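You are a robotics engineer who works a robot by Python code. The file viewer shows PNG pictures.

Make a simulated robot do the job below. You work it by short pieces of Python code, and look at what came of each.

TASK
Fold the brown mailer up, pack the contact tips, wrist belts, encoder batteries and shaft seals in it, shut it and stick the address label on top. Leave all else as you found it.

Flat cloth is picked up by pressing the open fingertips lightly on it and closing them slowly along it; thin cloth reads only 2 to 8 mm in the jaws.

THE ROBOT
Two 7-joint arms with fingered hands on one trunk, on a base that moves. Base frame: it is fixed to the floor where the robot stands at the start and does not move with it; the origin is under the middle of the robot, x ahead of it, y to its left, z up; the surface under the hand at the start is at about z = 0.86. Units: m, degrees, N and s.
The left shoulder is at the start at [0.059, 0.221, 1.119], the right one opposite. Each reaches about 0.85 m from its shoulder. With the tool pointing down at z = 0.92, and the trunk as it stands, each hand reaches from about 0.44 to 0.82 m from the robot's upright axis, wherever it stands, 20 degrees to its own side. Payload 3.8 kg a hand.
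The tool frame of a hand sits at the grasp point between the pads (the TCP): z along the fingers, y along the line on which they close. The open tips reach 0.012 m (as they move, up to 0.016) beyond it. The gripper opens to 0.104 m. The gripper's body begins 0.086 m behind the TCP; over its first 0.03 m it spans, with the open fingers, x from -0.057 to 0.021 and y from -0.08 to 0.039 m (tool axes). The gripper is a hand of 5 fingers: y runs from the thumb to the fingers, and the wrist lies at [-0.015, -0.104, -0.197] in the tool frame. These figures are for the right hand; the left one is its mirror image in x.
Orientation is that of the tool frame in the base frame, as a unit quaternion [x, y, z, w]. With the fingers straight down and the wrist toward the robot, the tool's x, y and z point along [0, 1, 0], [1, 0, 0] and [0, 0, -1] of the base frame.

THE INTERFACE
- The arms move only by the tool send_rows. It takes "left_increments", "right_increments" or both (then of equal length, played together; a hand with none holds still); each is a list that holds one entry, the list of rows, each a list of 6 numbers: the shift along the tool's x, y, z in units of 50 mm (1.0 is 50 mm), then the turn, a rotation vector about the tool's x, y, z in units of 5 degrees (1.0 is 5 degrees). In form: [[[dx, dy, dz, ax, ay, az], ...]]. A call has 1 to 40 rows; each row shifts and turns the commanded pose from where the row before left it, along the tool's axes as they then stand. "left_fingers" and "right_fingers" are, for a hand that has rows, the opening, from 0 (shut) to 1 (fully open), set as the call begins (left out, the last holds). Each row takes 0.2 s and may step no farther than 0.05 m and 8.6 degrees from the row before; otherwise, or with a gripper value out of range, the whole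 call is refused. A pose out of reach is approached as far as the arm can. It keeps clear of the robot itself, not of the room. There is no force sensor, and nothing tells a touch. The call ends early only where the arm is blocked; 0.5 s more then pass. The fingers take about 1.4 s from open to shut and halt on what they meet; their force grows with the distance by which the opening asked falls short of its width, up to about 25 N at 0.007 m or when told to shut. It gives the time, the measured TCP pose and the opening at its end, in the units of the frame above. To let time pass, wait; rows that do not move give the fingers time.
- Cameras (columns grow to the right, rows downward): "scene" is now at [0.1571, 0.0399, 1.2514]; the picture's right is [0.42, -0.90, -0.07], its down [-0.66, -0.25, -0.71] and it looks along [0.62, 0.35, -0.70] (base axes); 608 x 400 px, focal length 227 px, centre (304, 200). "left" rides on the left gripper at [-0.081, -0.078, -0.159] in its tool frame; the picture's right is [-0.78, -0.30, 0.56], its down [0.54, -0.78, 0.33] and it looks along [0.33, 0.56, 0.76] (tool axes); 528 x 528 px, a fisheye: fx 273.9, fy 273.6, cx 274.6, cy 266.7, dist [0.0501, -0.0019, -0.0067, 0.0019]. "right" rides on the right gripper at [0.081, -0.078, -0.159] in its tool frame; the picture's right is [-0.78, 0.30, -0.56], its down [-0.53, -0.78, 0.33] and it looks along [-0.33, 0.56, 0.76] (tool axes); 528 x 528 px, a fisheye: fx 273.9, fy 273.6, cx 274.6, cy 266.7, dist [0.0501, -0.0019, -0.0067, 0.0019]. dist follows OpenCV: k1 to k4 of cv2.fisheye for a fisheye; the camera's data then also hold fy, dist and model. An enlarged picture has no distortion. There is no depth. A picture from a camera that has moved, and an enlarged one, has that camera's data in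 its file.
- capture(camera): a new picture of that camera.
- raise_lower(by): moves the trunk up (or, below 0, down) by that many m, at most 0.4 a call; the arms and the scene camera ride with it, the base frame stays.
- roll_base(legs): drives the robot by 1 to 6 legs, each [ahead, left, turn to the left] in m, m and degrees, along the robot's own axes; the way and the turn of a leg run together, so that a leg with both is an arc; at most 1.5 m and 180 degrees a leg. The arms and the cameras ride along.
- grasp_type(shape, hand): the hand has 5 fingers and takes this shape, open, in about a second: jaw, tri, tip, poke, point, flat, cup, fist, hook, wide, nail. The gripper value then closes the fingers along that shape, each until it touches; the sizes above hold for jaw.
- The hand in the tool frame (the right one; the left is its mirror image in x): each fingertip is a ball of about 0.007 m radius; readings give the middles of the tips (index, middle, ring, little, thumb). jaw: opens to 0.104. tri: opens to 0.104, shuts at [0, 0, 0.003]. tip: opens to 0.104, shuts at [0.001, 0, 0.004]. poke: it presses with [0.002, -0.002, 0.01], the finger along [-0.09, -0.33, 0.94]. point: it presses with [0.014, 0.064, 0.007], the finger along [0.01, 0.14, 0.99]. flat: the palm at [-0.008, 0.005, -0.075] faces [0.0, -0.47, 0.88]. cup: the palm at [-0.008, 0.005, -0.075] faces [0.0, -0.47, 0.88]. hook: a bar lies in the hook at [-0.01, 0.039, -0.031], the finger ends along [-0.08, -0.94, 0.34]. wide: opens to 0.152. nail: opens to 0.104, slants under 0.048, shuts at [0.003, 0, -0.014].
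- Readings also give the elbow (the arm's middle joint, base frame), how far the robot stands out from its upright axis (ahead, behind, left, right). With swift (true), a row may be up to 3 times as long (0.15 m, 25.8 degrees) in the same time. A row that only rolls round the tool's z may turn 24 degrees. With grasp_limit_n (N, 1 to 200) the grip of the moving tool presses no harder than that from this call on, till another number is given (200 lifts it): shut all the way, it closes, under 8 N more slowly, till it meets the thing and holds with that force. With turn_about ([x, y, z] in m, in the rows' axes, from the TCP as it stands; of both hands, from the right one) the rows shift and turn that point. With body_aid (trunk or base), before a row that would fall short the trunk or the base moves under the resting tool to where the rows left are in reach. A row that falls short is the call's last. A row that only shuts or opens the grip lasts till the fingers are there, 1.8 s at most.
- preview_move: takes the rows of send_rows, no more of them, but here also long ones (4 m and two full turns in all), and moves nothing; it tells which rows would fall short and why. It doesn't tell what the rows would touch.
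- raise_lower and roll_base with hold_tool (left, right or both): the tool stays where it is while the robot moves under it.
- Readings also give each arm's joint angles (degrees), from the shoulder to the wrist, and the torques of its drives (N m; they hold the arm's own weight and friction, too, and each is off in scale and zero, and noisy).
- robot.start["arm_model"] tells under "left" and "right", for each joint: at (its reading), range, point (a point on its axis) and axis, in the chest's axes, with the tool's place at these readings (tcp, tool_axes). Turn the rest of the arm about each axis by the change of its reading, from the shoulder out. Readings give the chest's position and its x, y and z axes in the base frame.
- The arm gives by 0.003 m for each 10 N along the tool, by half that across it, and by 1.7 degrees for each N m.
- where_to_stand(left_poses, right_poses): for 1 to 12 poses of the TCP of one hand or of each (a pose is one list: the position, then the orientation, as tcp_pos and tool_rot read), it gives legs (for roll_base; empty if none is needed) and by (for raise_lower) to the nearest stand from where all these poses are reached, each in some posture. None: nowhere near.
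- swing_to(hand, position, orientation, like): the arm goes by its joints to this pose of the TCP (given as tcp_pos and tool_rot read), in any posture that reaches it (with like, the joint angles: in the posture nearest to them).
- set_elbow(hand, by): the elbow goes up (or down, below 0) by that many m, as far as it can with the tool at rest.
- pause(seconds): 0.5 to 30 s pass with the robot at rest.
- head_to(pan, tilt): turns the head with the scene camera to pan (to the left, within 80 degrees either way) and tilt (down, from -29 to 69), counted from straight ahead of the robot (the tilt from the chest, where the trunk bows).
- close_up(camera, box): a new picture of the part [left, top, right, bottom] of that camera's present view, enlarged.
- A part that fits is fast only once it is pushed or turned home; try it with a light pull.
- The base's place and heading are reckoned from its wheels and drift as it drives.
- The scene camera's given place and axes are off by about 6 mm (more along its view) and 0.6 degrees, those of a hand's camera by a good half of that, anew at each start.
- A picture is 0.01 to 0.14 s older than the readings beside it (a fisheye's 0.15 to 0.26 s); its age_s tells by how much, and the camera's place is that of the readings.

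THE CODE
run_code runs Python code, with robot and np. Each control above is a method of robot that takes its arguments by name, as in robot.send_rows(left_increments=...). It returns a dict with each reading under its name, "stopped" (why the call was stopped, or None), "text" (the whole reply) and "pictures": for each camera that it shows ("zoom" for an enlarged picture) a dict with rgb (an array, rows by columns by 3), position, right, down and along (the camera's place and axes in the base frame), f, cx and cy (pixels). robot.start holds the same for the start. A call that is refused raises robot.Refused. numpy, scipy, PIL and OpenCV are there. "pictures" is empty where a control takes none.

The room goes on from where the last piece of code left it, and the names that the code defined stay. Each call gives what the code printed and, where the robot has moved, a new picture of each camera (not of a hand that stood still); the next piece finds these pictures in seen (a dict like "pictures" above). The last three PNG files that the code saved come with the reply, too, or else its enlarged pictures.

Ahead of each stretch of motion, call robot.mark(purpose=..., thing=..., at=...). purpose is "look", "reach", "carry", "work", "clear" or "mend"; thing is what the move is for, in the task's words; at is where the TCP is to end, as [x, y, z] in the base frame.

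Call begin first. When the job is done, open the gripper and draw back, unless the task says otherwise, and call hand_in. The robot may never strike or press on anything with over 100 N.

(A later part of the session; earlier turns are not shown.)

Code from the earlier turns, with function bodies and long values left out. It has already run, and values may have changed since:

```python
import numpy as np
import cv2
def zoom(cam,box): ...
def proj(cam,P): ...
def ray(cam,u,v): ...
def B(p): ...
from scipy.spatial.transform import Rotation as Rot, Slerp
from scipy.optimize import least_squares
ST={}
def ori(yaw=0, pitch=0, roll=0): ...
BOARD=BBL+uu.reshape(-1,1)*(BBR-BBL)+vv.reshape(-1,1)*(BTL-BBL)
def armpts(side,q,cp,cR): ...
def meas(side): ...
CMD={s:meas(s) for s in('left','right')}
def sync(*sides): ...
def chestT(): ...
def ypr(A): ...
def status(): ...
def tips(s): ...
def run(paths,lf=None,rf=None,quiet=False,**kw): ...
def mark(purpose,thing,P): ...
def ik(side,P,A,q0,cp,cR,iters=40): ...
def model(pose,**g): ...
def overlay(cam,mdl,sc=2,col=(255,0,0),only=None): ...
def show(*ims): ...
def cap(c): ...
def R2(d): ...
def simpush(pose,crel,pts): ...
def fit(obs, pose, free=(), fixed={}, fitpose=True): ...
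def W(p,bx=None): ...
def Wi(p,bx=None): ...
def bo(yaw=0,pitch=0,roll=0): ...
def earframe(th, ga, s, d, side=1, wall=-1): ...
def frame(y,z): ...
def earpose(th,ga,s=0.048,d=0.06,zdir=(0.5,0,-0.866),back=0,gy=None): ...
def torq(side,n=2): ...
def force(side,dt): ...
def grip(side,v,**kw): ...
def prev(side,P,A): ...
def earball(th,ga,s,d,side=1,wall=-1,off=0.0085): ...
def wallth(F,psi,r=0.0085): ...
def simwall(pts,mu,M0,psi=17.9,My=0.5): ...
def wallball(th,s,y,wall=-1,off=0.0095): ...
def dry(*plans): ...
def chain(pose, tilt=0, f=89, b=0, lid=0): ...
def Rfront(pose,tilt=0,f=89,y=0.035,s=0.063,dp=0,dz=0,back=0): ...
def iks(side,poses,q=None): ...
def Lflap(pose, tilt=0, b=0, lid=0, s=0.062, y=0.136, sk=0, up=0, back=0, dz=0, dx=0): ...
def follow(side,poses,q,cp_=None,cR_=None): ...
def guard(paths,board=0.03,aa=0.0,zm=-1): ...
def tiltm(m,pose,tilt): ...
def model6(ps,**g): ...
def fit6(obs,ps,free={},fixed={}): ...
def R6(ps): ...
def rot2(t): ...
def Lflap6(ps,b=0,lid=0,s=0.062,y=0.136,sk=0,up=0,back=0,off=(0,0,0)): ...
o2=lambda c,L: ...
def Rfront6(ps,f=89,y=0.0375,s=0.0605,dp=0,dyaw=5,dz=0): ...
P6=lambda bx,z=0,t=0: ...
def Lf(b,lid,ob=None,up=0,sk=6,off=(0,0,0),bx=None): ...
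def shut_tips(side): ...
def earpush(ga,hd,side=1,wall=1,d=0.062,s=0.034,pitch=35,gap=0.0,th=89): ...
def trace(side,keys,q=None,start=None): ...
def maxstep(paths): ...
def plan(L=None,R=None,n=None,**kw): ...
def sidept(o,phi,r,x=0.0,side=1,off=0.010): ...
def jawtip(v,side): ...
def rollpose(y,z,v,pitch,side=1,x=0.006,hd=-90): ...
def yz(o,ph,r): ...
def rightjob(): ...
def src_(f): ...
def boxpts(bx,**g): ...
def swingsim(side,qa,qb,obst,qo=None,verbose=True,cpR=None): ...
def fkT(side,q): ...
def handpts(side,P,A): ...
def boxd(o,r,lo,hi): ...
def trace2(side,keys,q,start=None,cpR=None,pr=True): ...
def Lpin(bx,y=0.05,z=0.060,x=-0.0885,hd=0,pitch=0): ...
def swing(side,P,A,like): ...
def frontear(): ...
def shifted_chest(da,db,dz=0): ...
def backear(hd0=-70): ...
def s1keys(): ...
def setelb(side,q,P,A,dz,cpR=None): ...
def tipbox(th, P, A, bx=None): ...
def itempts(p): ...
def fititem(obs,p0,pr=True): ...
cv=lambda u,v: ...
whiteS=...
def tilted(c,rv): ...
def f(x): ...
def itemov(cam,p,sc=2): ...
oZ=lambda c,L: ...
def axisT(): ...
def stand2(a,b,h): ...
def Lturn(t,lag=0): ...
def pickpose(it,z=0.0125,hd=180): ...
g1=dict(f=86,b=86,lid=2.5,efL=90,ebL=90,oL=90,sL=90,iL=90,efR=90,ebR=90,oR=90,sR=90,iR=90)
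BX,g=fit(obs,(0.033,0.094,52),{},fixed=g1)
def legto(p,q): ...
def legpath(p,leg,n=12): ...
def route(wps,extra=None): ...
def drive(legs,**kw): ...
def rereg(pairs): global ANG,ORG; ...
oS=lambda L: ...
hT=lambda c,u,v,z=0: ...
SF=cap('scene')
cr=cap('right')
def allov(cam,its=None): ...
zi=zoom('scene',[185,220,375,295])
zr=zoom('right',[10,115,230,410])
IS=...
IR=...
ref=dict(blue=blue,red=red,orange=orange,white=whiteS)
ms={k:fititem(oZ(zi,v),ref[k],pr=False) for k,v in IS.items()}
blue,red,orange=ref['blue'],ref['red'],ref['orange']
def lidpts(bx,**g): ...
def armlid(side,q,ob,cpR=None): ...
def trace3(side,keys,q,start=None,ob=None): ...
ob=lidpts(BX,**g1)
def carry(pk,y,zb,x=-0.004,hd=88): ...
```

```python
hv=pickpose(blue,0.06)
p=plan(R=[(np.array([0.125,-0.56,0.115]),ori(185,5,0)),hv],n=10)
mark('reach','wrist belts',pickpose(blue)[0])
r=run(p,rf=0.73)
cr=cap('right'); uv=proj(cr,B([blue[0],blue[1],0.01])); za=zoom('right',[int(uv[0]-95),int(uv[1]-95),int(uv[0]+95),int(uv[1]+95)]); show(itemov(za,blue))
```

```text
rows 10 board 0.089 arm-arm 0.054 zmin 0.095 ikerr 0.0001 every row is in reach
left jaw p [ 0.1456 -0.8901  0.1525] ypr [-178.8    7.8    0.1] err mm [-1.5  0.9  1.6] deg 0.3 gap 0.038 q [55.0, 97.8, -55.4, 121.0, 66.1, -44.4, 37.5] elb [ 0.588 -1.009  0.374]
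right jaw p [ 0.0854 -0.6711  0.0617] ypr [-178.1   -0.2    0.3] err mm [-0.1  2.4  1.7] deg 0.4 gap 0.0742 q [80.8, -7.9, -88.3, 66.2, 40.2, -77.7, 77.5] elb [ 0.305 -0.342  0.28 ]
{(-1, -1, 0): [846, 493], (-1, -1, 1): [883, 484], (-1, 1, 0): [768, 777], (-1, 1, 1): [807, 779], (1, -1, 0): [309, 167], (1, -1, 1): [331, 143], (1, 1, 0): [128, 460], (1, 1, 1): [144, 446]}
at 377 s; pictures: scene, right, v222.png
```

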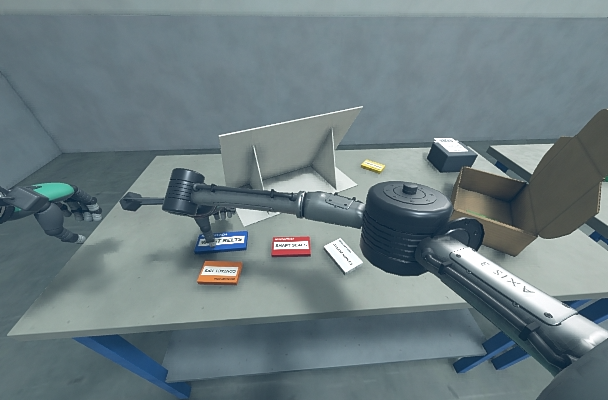

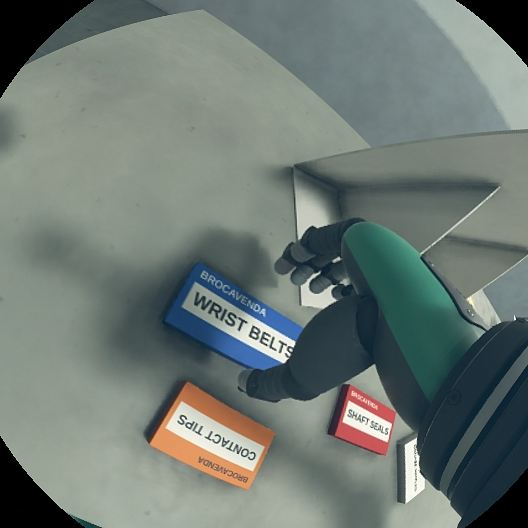

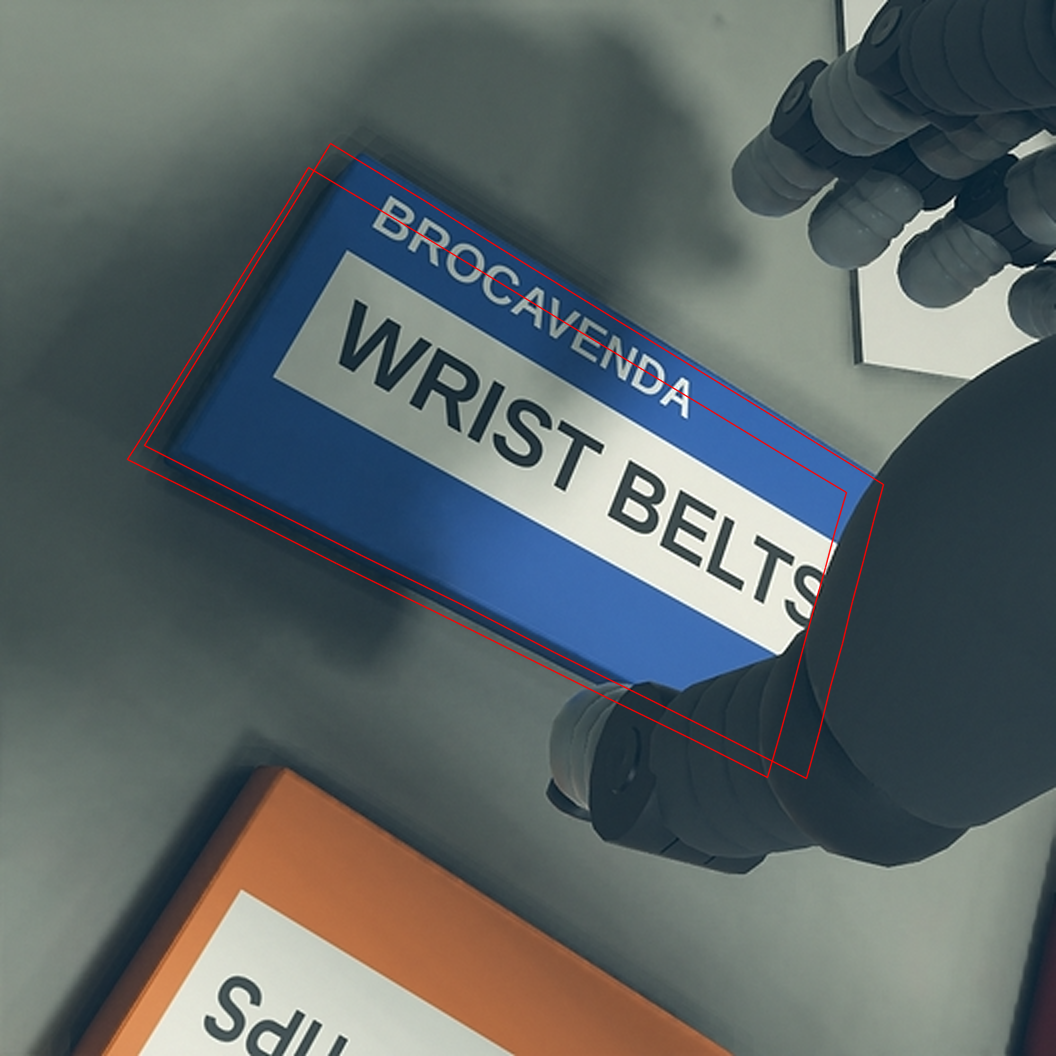

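```python
CMD['right']=(CMD['right'][0]+[0.0,0.0015,0.0012],CMD['right'][1])
def fitpose(obs,p):
    def f(x):
        m=itempts(np.r_[x,p[3:]]); out=[]
        for cam,key,u,v in obs:
            X=B(m[key])-cam['position']; d=ray(cam,u,v); out.append(X-d*(X@d))
        return np.concatenate(out)*1000
    s=least_squares(f,p[:3],x_scale=[.01,.01,5]); print(np.round(s.x,4),'res',np.round(np.linalg.norm(s.fun.reshape(-1,3),axis=1),1)); return np.r_[s.x,p[3:]]
blue=fitpose(oZ(za,[((1,-1,1),361,156),((1,1,1),180,448),((1,1,0),162,459)]),blue)
orange=fitpose(oZ(cr,[((1,-1,1),375,764),((-1,-1,1),551,865),((-1,1,1),498,978),((1,1,1),299,882)]),orange)
red=fitpose(oZ(cr,[((1,-1,1),693,768),((-1,-1,1),793,826),((-1,1,1),775,911),((1,1,1),667,873)]),red)
pk=pickpose(blue,0.012)
p=plan(R=[pk],n=3); mark('reach','wrist belts',pk[0]); run(p,quiet=True)
r=grip('right',0.0); status(); print(np.round(tips('right'),4))
```

```text
[  0.0846  -0.6646 -89.2358] res [0.7 0.2 0.5]
[  0.1779  -0.6504 -96.4246] res [0.9 0.2 0.7 1.1]
[  0.1139  -0.4786 -92.2774] res [3.  2.1 2.6 0.7]
rows 3 board 0.097 arm-arm 0.064 zmin 0.047 ikerr 0.0 every row is in reach
left jaw p [ 0.1457 -0.8905  0.1525] ypr [-178.8    7.8    0.1] err mm [-1.3  0.5  1.6] deg 0.3 gap 0.038 q [55.0, 97.8, -55.4, 121.0, 66.1, -44.4, 37.5] elb [ 0.588 -1.009  0.374]
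right jaw p [ 0.0826 -0.6669  0.0116] ypr [-179.2    0.     0.2] err mm [-2.   1.7 -0.4] deg 0.2 gap 0.0558 q [76.0, -8.9, -90.8, 62.1, 36.2, -73.6, 79.4] elb [ 0.312 -0.35   0.253]
[[ 0.0488 -0.6725  0.0082]
 [ 0.0488 -0.6562  0.0088]
 [ 0.0494 -0.6397  0.0115]
 [ 0.0509 -0.6254  0.0239]
 [ 0.1208 -0.6666  0.0089]]
at 379 s; pictures: scene, right
```

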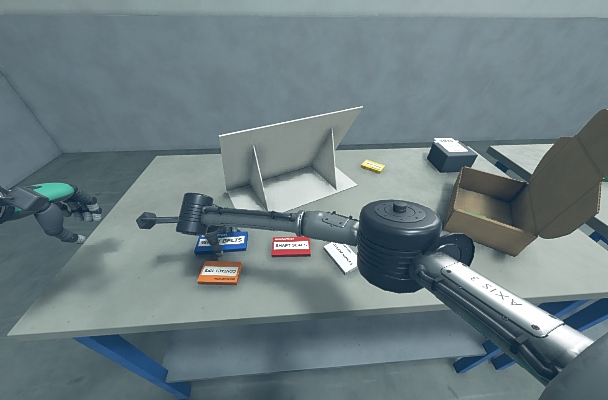

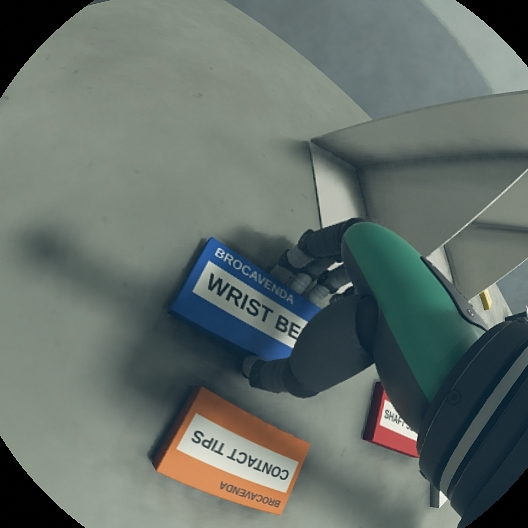

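```python
ks=carry(pk,0.037,0.016)[:4]
p=plan(R=ks,n=24); mark('carry','wrist belts',W([-0.004,0.037,0.016])); r=run(p)
cr=cap('right'); sc=cap('scene'); show(overlay(cr,model(BX,**g1),only=['base','f','b','lid','oL','oR']))
```

```text
rows 25 board 0.092 arm-arm 0.045 zmin 0.078 ikerr 0.0 every row is in reach
left jaw p [ 0.1459 -0.8904  0.1527] ypr [-178.8    7.8    0. ] err mm [-1.2  0.6  1.8] deg 0.2 gap 0.038 q [54.7, 97.5, -55.8, 120.8, 65.5, -44.1, 37.8] elb [ 0.585 -1.01   0.375]
right jaw p [0.0045 0.1026 0.1155] ypr [139.5  -0.    0. ] err mm [-0.4  1.1 -2.5] deg 0.3 gap 0.0513 q [80.3, 60.4, -72.4, 52.0, 59.9, -58.9, 37.4] elb [ 0.415 -0.034  0.319]
at 385 s; pictures: scene, right, v223.png
```

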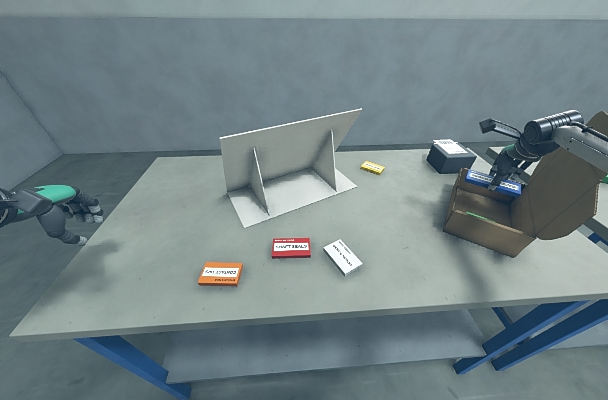

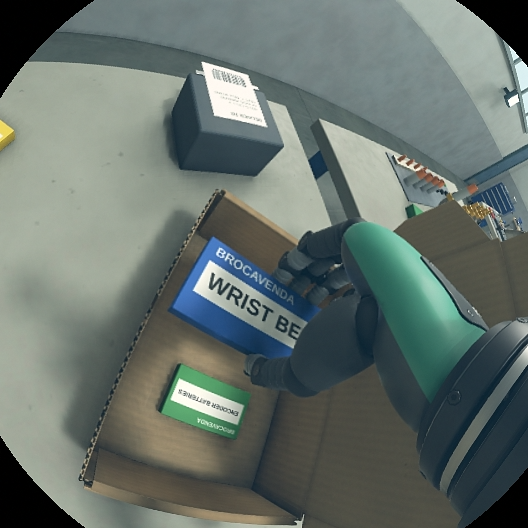

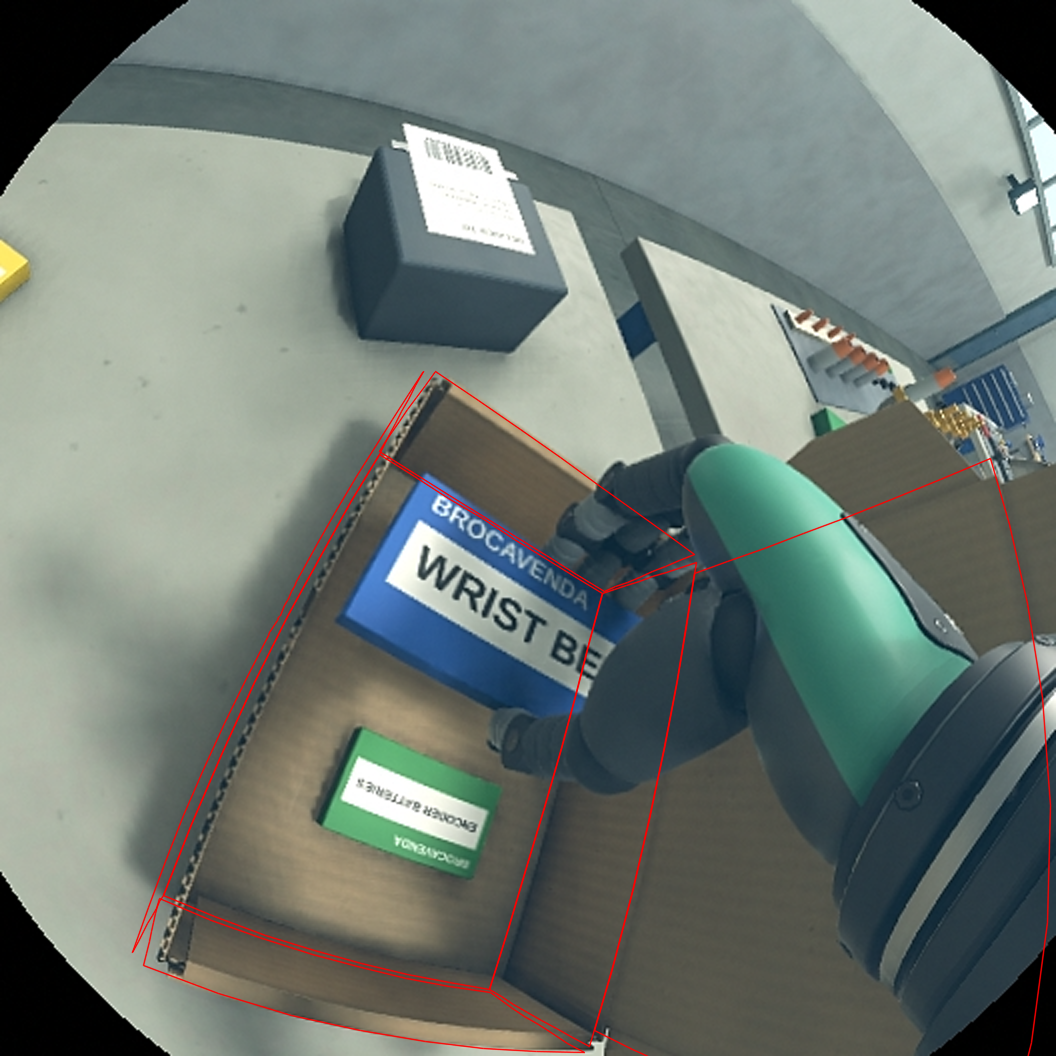

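```python
obs=o2(cr,[('f',2,446,381),('f',6,165,959),('b',3,604,1033),('iR',2,503,975)])
BXa,g=fit(obs,BX,{},fixed=dict(g1,f=87))
BX=BXa
zt=meas('right')[0][2]
for u,v in [(426,474),(341,617)]: print('blue',np.round(Wi(hT(cr,u,v,zt)),4))
for u,v in [(358,728),(504,785),(471,879),(323,822)]: print('green',np.round(Wi(hT(cr,u,v,0.017)),4))
print(np.round(Wi(meas('right')[0]),4), ypr(meas('right')[1])[0]-BX[2])
```

```text
pose [ 0.0325  0.1035 51.9791] {'f': 87.0, 'b': 86.0, 'lid': 2.5, 'efL': 90.0, 'ebL': 90.0, 'oL': 90.0, 'sL': 90.0, 'iL': 90.0, 'efR': 90.0, 'ebR': 90.0, 'oR': 90.0, 'sR': 90.0, 'iR': 90.0} res mm [1.8 1.9 2.7 1. ]
blue [-0.0796  0.0525  0.1155]
blue [-0.0833 -0.0066  0.1155]
green [-0.0427 -0.0219  0.017 ]
green [ 0.0393 -0.0204  0.017 ]
green [ 0.0374 -0.0718  0.017 ]
green [-0.0417 -0.0683  0.017 ]
[-0.018   0.0215  0.1155] 87.5208741897725
at 385 s; pictures: none, as the robot has not moved
```

```python
ob=lidpts(BX,**g1)
Ap=bo(90.5,0,0); Pp=W([0.003,0.040,0.0168])
ks=[(W([0.001,0.037,0.085]),Ap),(Pp,Ap)]
q=trace3('right',ks,np.array(ST['right_joint angles']),ob=ob)
p=plan(R=ks,n=5); r=run(p)
cr=cap('right'); show(overlay(cr,model(BX,**g1),only=['base','f','b','lid','oL','oR']))
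```

```text
[0.004 0.127 0.085] [78, 57, -71, 41, 65, -52, 27] elb [ 0.4  -0.05  0.31] {'lid': 0.028, 'brd': 0.282, 'aa': 0.342, 'table': 0.12, '-err': -0.0}
[0.003 0.13  0.017] [73, 50, -71, 28, 68, -44, 22] elb [ 0.38 -0.07  0.28] {'lid': 0.025, 'brd': 0.302, 'aa': 0.342, 'table': 0.052, '-err': -0.0}
rows 5 board 0.289 arm-arm 0.342 zmin 0.052 ikerr 0.0001 every row is in reach
left jaw p [ 0.1459 -0.8907  0.1526] ypr [-178.8    7.8    0. ] err mm [-1.2  0.3  1.7] deg 0.2 gap 0.038 q [54.7, 97.5, -55.8, 120.8, 65.5, -44.1, 37.8] elb [ 0.586 -1.009  0.372]
right jaw p [0.0026 0.1312 0.014 ] ypr [142.4  -0.    0.2] err mm [-0.3  0.7 -2.8] deg 0.2 gap 0.0513 q [72.1, 48.7, -68.4, 26.8, 67.0, -43.6, 20.7] elb [ 0.379 -0.074  0.281]
at 386 s; pictures: scene, right, v224.png
```

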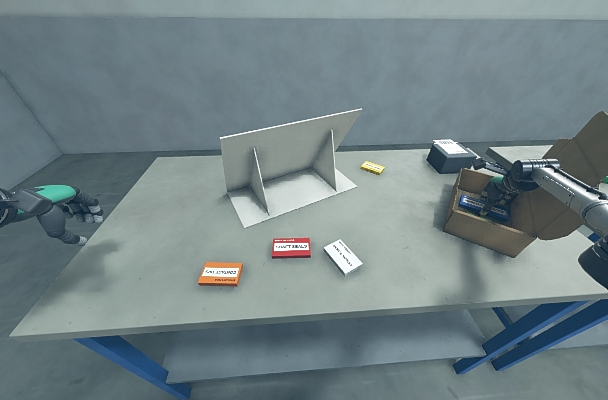

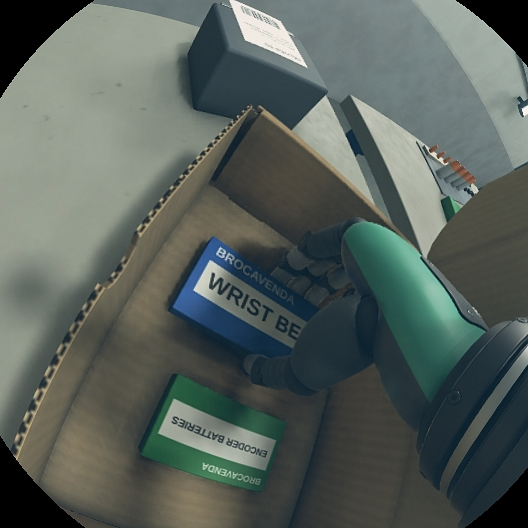

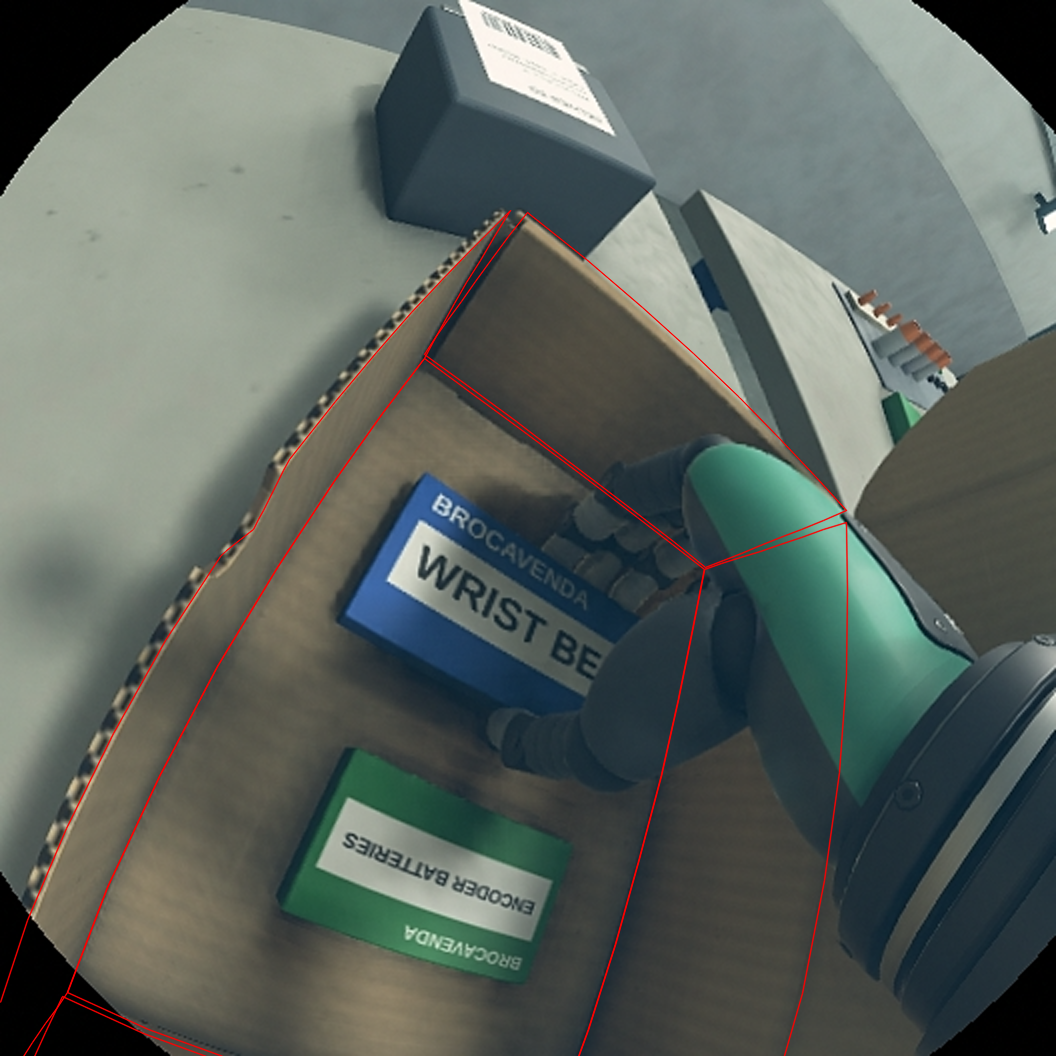

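```python
mark('clear','wrist belts',W([-0.006,0.02,0.115]))
grip('right',0.72)
hv=pickpose(red,0.055)
ks=[(W([0.001,0.038,0.06]),Ap),(W([-0.012,0.0,0.118]),bo(91,0,0)),(W([-0.04,-0.17,0.125]),bo(100,0,0)),(np.array([0.125,-0.36,0.10]),ori(172,0,0)),hv]
p=plan(R=ks,n=20); mark('reach','shaft seals',pickpose(red)[0]); r=run(p)
cr=cap('right'); uv=proj(cr,B([red[0],red[1],0.01])); za=zoom('right',[int(uv[0]-85),int(uv[1]-85),int(uv[0]+85),int(uv[1]+85)]); show(itemov(za,red))
```

```text
rows 20 board 0.165 arm-arm 0.191 zmin 0.081 ikerr 0.0001 every row is in reach
left jaw p [ 0.147  -0.8891  0.1529] ypr [-178.7    7.8    0.1] err mm [0.  1.9 2. ] deg 0.3 gap 0.038 q [54.7, 97.5, -55.8, 120.8, 65.5, -44.1, 37.8] elb [ 0.586 -1.009  0.372]
right jaw p [ 0.1121 -0.4806  0.0531] ypr [177.4  -0.3  -0. ] err mm [-1.7  2.  -1.9] deg 0.4 gap 0.0766 q [73.2, 28.5, -83.6, 104.7, 34.9, -83.6, 79.7] elb [ 0.323 -0.161  0.254]
{(-1, -1, 0): [816, 465], (-1, -1, 1): [853, 455], (-1, 1, 0): [721, 800], (-1, 1, 1): [760, 801], (1, -1, 0): [332, 172], (1, -1, 1): [356, 151], (1, 1, 0): [143, 517], (1, 1, 1): [164, 506]}
at 392 s; pictures: scene, right, v225.png
```

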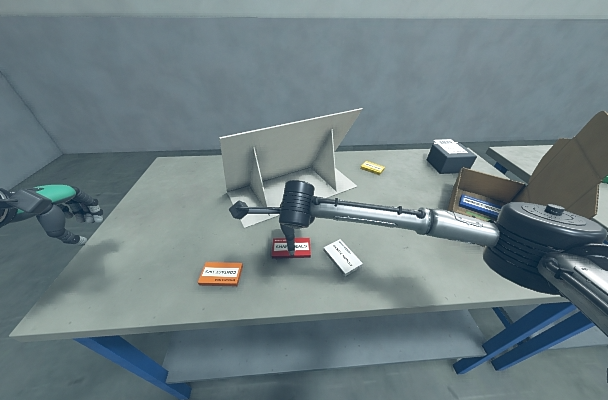

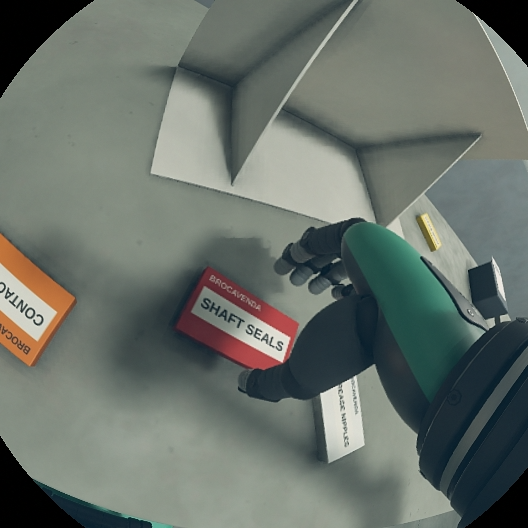

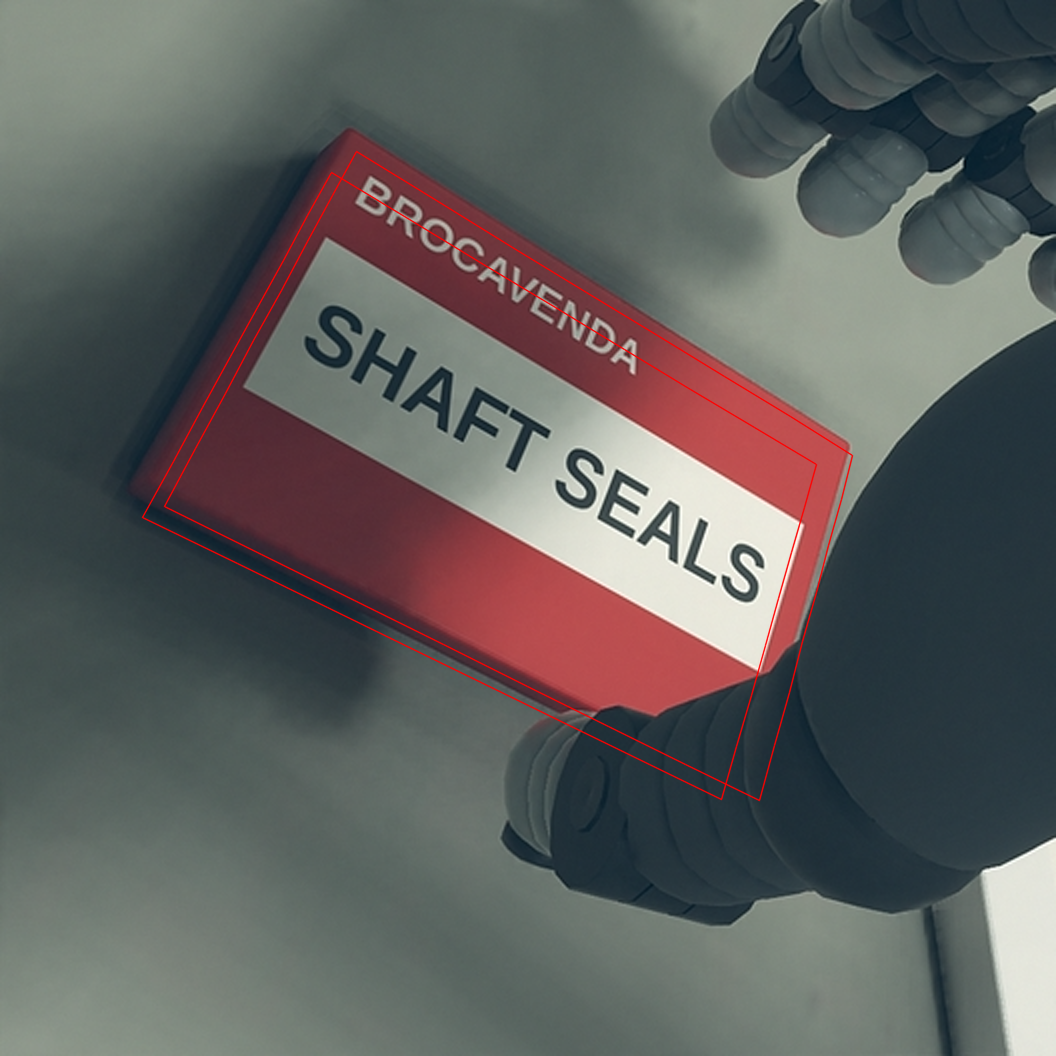

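```python
CMD['right']=(CMD['right'][0]+[-0.001,0.0015,-0.0015],CMD['right'][1])
red=fitpose(oZ(za,[((1,-1,1),348,128),((1,1,1),150,483),((1,1,0),128,494),((-1,-1,1),850,443)]),red)
pk=pickpose(red,0.012)
p=plan(R=[pk],n=3); mark('reach','shaft seals',pk[0]); run(p,quiet=True)
r=grip('right',0.0); status(); print(np.round(tips('right'),4))
assert ST['right_finger_gap']>0.045
Ap=bo(90,0,0); Pp=W([-0.003,-0.045,0.0305])
ks=[(pk[0]+[0.004,0.006,0.05],pk[1]),(np.array([0.135,-0.30,0.115]),ori(168,0,0)),(W([-0.03,-0.17,0.126]),bo(97,0,0)),(W([-0.007,-0.055,0.115]),Ap),(W([-0.003,-0.045,0.065]),Ap)]
trace3('right',ks+[(Pp,Ap)],np.array(ST['right_joint angles']),ob=ob)
p=plan(R=ks,n=19); mark('carry','shaft seals',Pp); r=run(p)
cr=cap('right'); show(overlay(cr,model(BX,**g1),only=['base','f','b','lid','oL','oR']))
```

```text
[  0.1122  -0.4813 -92.7824] res [0.6 0.3 0.4 1. ]
rows 3 board 0.167 arm-arm 0.195 zmin 0.047 ikerr 0.0 every row is in reach
left jaw p [ 0.1472 -0.889   0.1528] ypr [-178.7    7.8    0.1] err mm [0.1 2.  1.9] deg 0.3 gap 0.038 q [54.7, 97.5, -55.8, 120.8, 65.5, -44.1, 37.8] elb [ 0.587 -1.01   0.372]
right jaw p [ 0.1103 -0.4863  0.012 ] ypr [176.9  -0.   -0.2] err mm [-1.7 -1.1  0. ] deg 0.3 gap 0.0554 q [69.5, 26.9, -85.7, 101.0, 30.2, -80.3, 81.4] elb [ 0.331 -0.17   0.235]
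[[ 0.077  -0.4909  0.0083]
 [ 0.0787 -0.4729  0.0081]
 [ 0.0773 -0.4571  0.0126]
 [ 0.0851 -0.443   0.0244]
 [ 0.1487 -0.4879  0.0084]]
[ 0.116 -0.479  0.062] [73, 29, -82, 107, 35, -85, 80] elb [ 0.33 -0.16  0.26] {'lid': 0.17, 'brd': 0.166, 'aa': 0.19, 'table': 0.059, '-err': -0.0}
[ 0.135 -0.3    0.115] [74, 61, -75, 124, 45, -83, 75] elb [ 0.42 -0.03  0.3 ] {'lid': 0.134, 'brd': 0.183, 'aa': 0.226, 'table': 0.11, '-err': -0.0}
[ 0.148 -0.025  0.126] [72, 93, -72, 112, 57, -64, 60] elb [0.56 0.02 0.35] {'lid': 0.063, 'brd': 0.261, 'aa': 0.342, 'table': 0.153, '-err': -0.0}
[0.072 0.064 0.115] [73, 78, -71, 82, 59, -62, 50] elb [0.49 0.   0.33] {'lid': 0.038, 'brd': 0.297, 'aa': 0.342, 'table': 0.15, '-err': -0.0}
[0.066 0.073 0.065] [69, 75, -73, 77, 58, -55, 51] elb [0.48 0.   0.31] {'lid': 0.032, 'brd': 0.297, 'aa': 0.342, 'table': 0.1, '-err': -0.0}
[0.066 0.073 0.03 ] [67, 73, -75, 74, 56, -50, 53] elb [ 0.48 -0.    0.3 ] {'lid': 0.022, 'brd': 0.301, 'aa': 0.342, 'table': 0.066, '-err': -0.0}
rows 19 board 0.166 arm-arm 0.19 zmin 0.078 ikerr 0.0001 every row is in reach
left jaw p [ 0.1472 -0.889   0.1529] ypr [-178.7    7.9    0.1] err mm [0.1 2.  2. ] deg 0.1 gap 0.038 q [54.3, 97.2, -56.2, 120.5, 64.8, -43.7, 38.2] elb [ 0.585 -1.011  0.375]
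right jaw p [0.0664 0.0727 0.0628] ypr [141.9   0.3   0.1] err mm [ 0.2 -0.7 -2.2] deg 0.3 gap 0.0512 q [65.6, 74.4, -69.7, 76.6, 56.0, -54.2, 51.0] elb [ 0.48  -0.     0.315]
at 399 s; pictures: scene, right, v226.png
```

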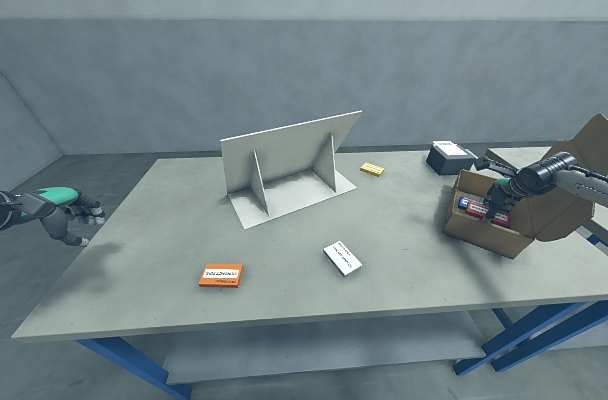

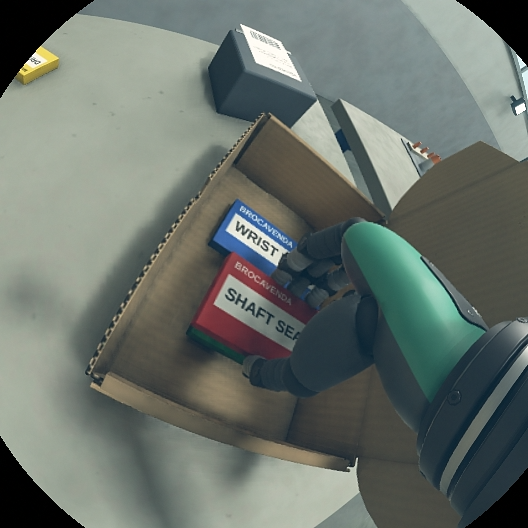

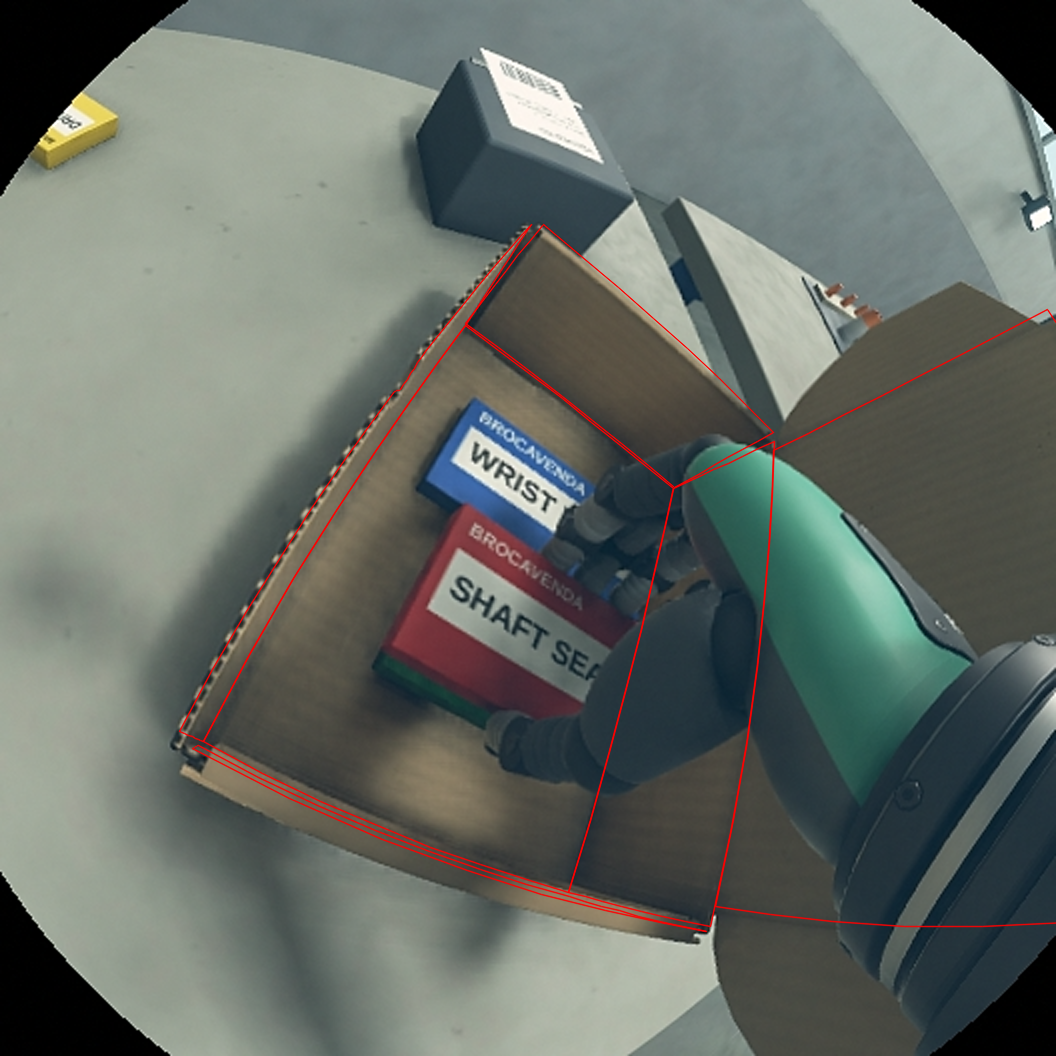

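```python
Pp=W([-0.003,-0.045,0.0315])
p=plan(R=[(Pp,Ap)],n=3); run(p)
mark('clear','shaft seals',W([-0.01,-0.06,0.115]))
grip('right',0.71)
hv=pickpose(orange,0.055)
ks=[(W([-0.004,-0.046,0.075]),Ap),(W([-0.012,-0.07,0.12]),bo(91,0,0)),(W([-0.04,-0.19,0.125]),bo(102,0,0)),(np.array([0.15,-0.42,0.11]),ori(170,0,0)),(hv[0]+[-0.004,0.03,0.02],hv[1]),hv]
p=plan(R=ks,n=21); mark('reach','contact tips',pickpose(orange)[0]); r=run(p)
cr=cap('right'); uv=proj(cr,B([orange[0],orange[1],0.01])); za=zoom('right',[int(uv[0]-85),int(uv[1]-85),int(uv[0]+85),int(uv[1]+85)]); show(itemov(za,orange))
```

```text
rows 3 board 0.302 arm-arm 0.342 zmin 0.066 ikerr 0.0 every row is in reach
left jaw p [ 0.147  -0.8891  0.1527] ypr [-178.8    7.8    0. ] err mm [0.  1.9 1.8] deg 0.2 gap 0.038 q [57.1, 97.5, -57.5, 120.9, 65.8, -44.6, 37.4] elb [ 0.586 -1.011  0.368]
right jaw p [0.0676 0.0726 0.0286] ypr [141.9   0.3   0.1] err mm [ 1.5 -0.8 -2.9] deg 0.3 gap 0.0509 q [62.0, 73.4, -68.8, 75.4, 54.3, -51.4, 52.6] elb [ 0.479 -0.002  0.298]
rows 23 board 0.16 arm-arm 0.035 zmin 0.09 ikerr 0.0 every row is in reach
left jaw p [ 0.1461 -0.8881  0.1515] ypr [-178.8    7.8    0. ] err mm [-0.9  2.9  0.6] deg 0.2 gap 0.038 q [57.2, 97.6, -57.4, 121.0, 66.1, -44.7, 37.3] elb [ 0.588 -1.005  0.368]
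right jaw p [ 0.1767 -0.6539  0.0552] ypr [173.4   0.2  -0.1] err mm [-0.7  0.5  0.2] deg 0.3 gap 0.0747 q [74.3, -3.8, -87.7, 87.1, 32.4, -96.4, 94.0] elb [ 0.308 -0.321  0.249]
{(-1, -1, 0): [793, 464], (-1, -1, 1): [839, 451], (-1, 1, 0): [703, 771], (-1, 1, 1): [751, 771], (1, -1, 0): [361, 204], (1, -1, 1): [393, 178], (1, 1, 0): [193, 519], (1, 1, 1): [222, 505]}
at 407 s; pictures: scene, right, v227.png
```

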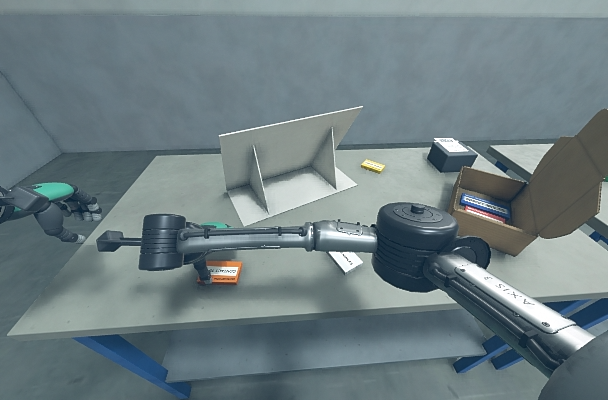

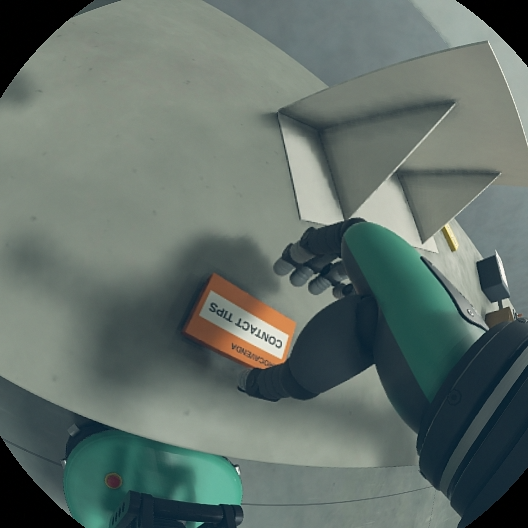

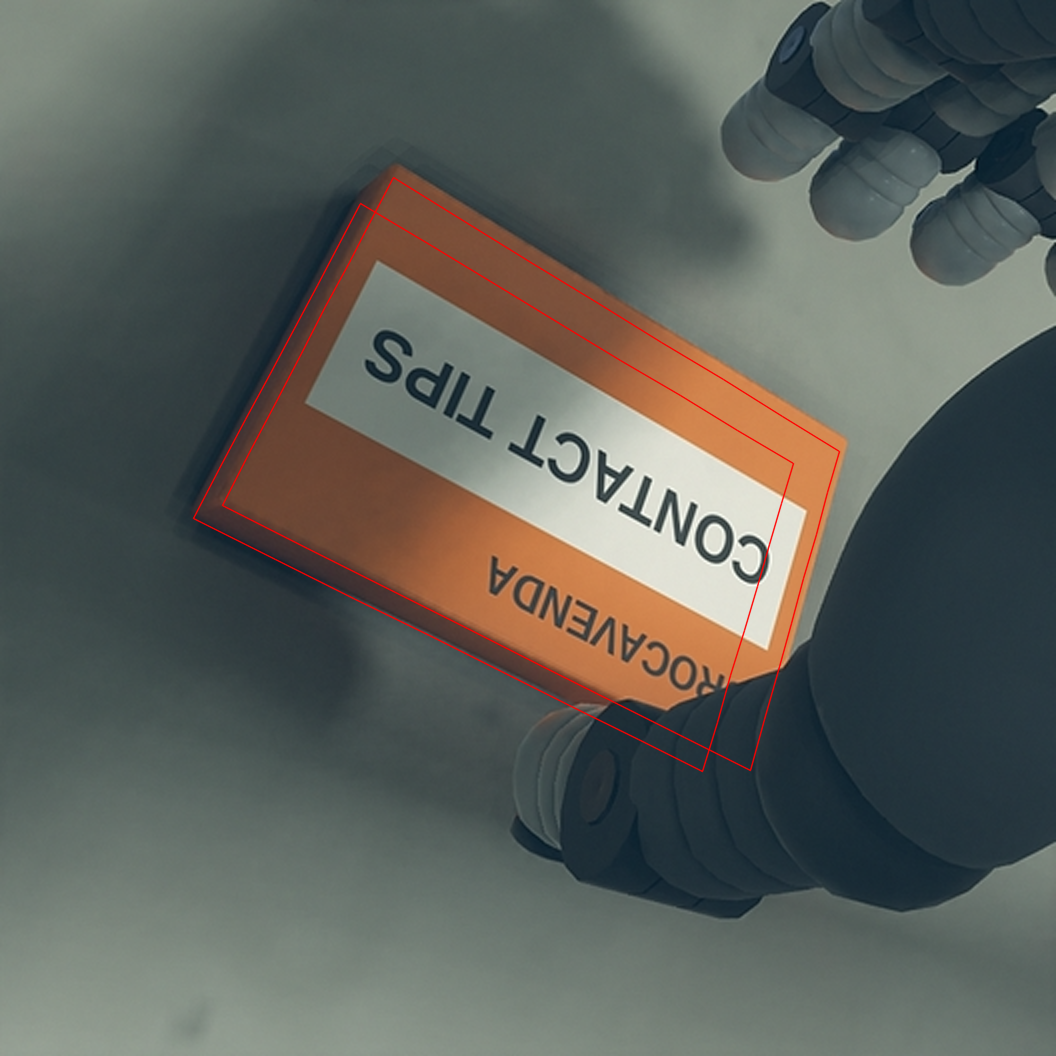

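```python
pk=pickpose(orange,0.012)
p=plan(R=[pk],n=3); mark('reach','contact tips',pk[0]); run(p,quiet=True)
r=grip('right',0.0); status()
assert ST['right_finger_gap']>0.043
Ap=bo(90,0,0); Pp=W([-0.001,0.042,0.0302])
ks=[(pk[0]+[-0.003,0.008,0.05],pk[1]),(np.array([0.145,-0.40,0.115]),ori(168,0,0)),(W([-0.035,-0.17,0.128]),bo(97,0,0)),(W([-0.008,0.028,0.118]),Ap),(W([-0.001,0.042,0.065]),Ap)]
p=plan(R=ks,n=25); mark('carry','contact tips',Pp); r=run(p)
cr=cap('right'); show(overlay(cr,model(BX,**g1),only=['base','f','b','lid','oL','oR']))
```

```text
rows 3 board 0.18 arm-arm 0.047 zmin 0.047 ikerr 0.0 every row is in reach
left jaw p [ 0.1463 -0.8883  0.1514] ypr [-178.8    7.8    0. ] err mm [-0.8  2.7  0.5] deg 0.2 gap 0.038 q [57.2, 97.6, -57.4, 121.0, 66.1, -44.7, 37.3] elb [ 0.588 -1.005  0.368]
right jaw p [ 0.1779 -0.6545  0.012 ] ypr [173.6   0.2  -0. ] err mm [ 0.4 -0.1  0. ] deg 0.2 gap 0.0536 q [71.5, -4.0, -91.5, 84.1, 29.9, -92.0, 95.9] elb [ 0.316 -0.323  0.231]
rows 26 board 0.155 arm-arm 0.034 zmin 0.078 ikerr 0.0 every row is in reach
left jaw p [ 0.1462 -0.8884  0.1515] ypr [-178.8    7.8    0. ] err mm [-0.8  2.6  0.6] deg 0.2 gap 0.038 q [57.4, 97.7, -57.2, 121.1, 66.3, -44.9, 37.2] elb [ 0.587 -1.01   0.37 ]
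right jaw p [-0.0002  0.1277  0.0659] ypr [141.7  -0.    0. ] err mm [ 1.  -0.9  0.9] deg 0.3 gap 0.0003 q [76.4, 54.8, -69.1, 38.2, 63.2, -51.1, 26.9] elb [ 0.394 -0.053  0.294]
at 415 s; pictures: scene, right, v228.png
```

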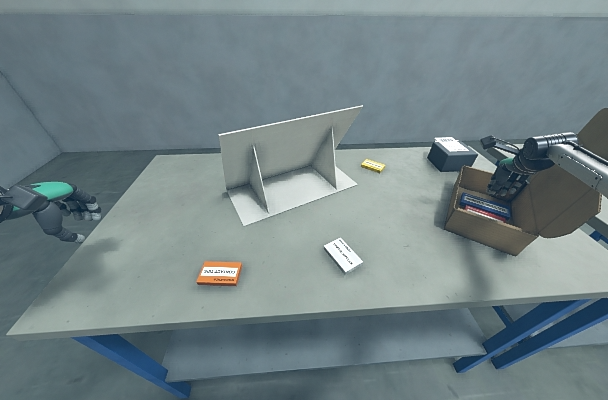

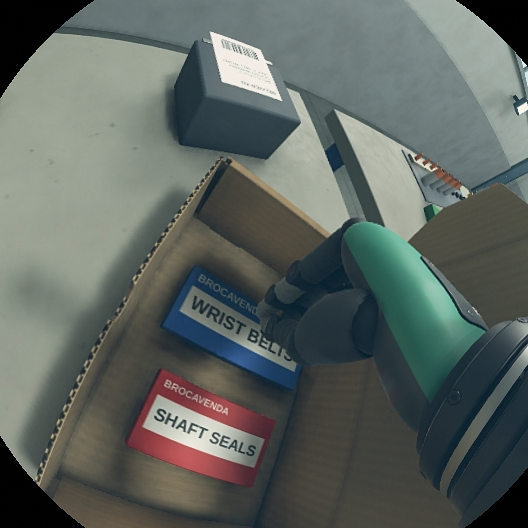

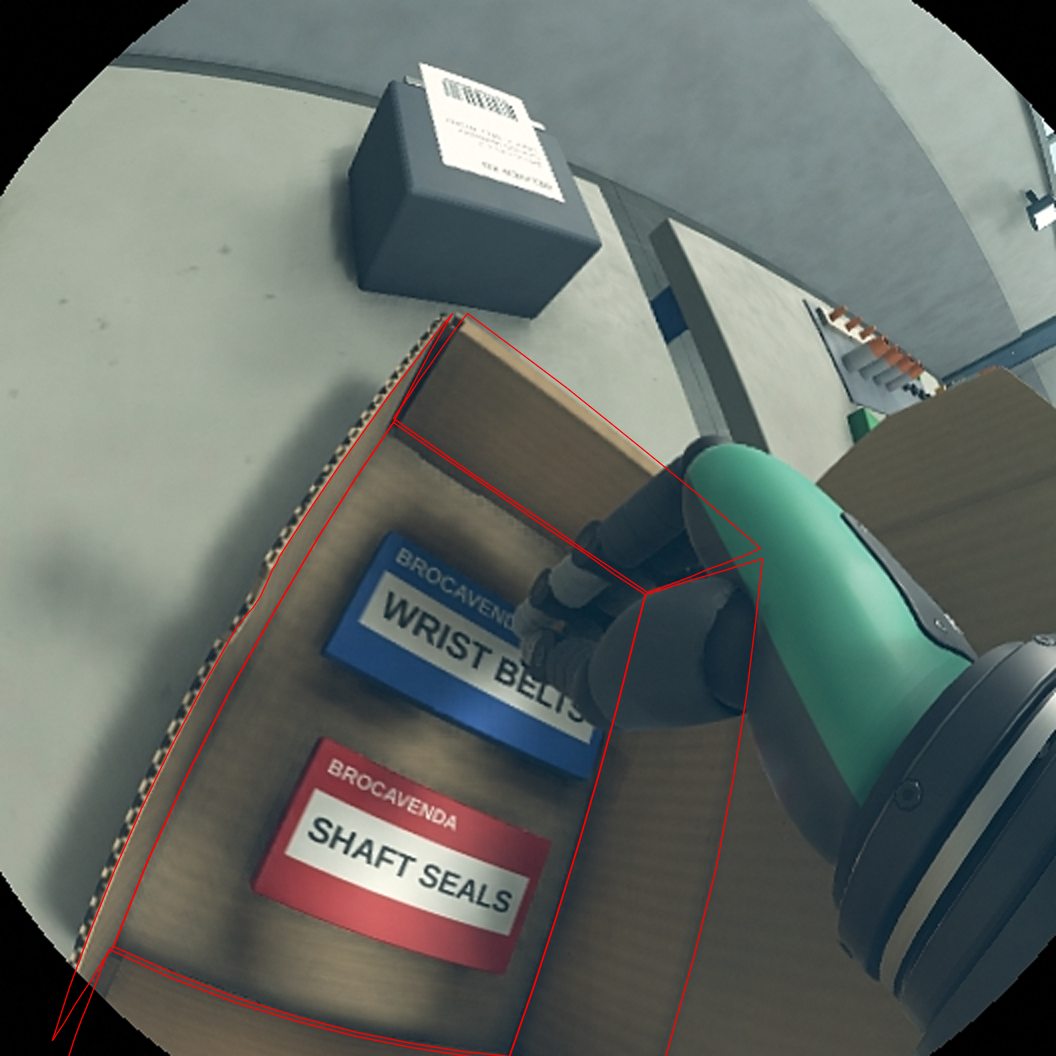

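```python
sc=cap('scene'); zi=zoom('scene',[185,245,260,300]); show(itemov(zi,orange))
```

```text
{(-1, -1, 0): [927, 281], (-1, -1, 1): [914, 236], (-1, 1, 0): [848, 578], (-1, 1, 1): [833, 534], (1, -1, 0): [401, 265], (1, -1, 1): [380, 219], (1, 1, 0): [282, 559], (1, 1, 1): [257, 515]}
at 415 s; pictures: v229.png
```

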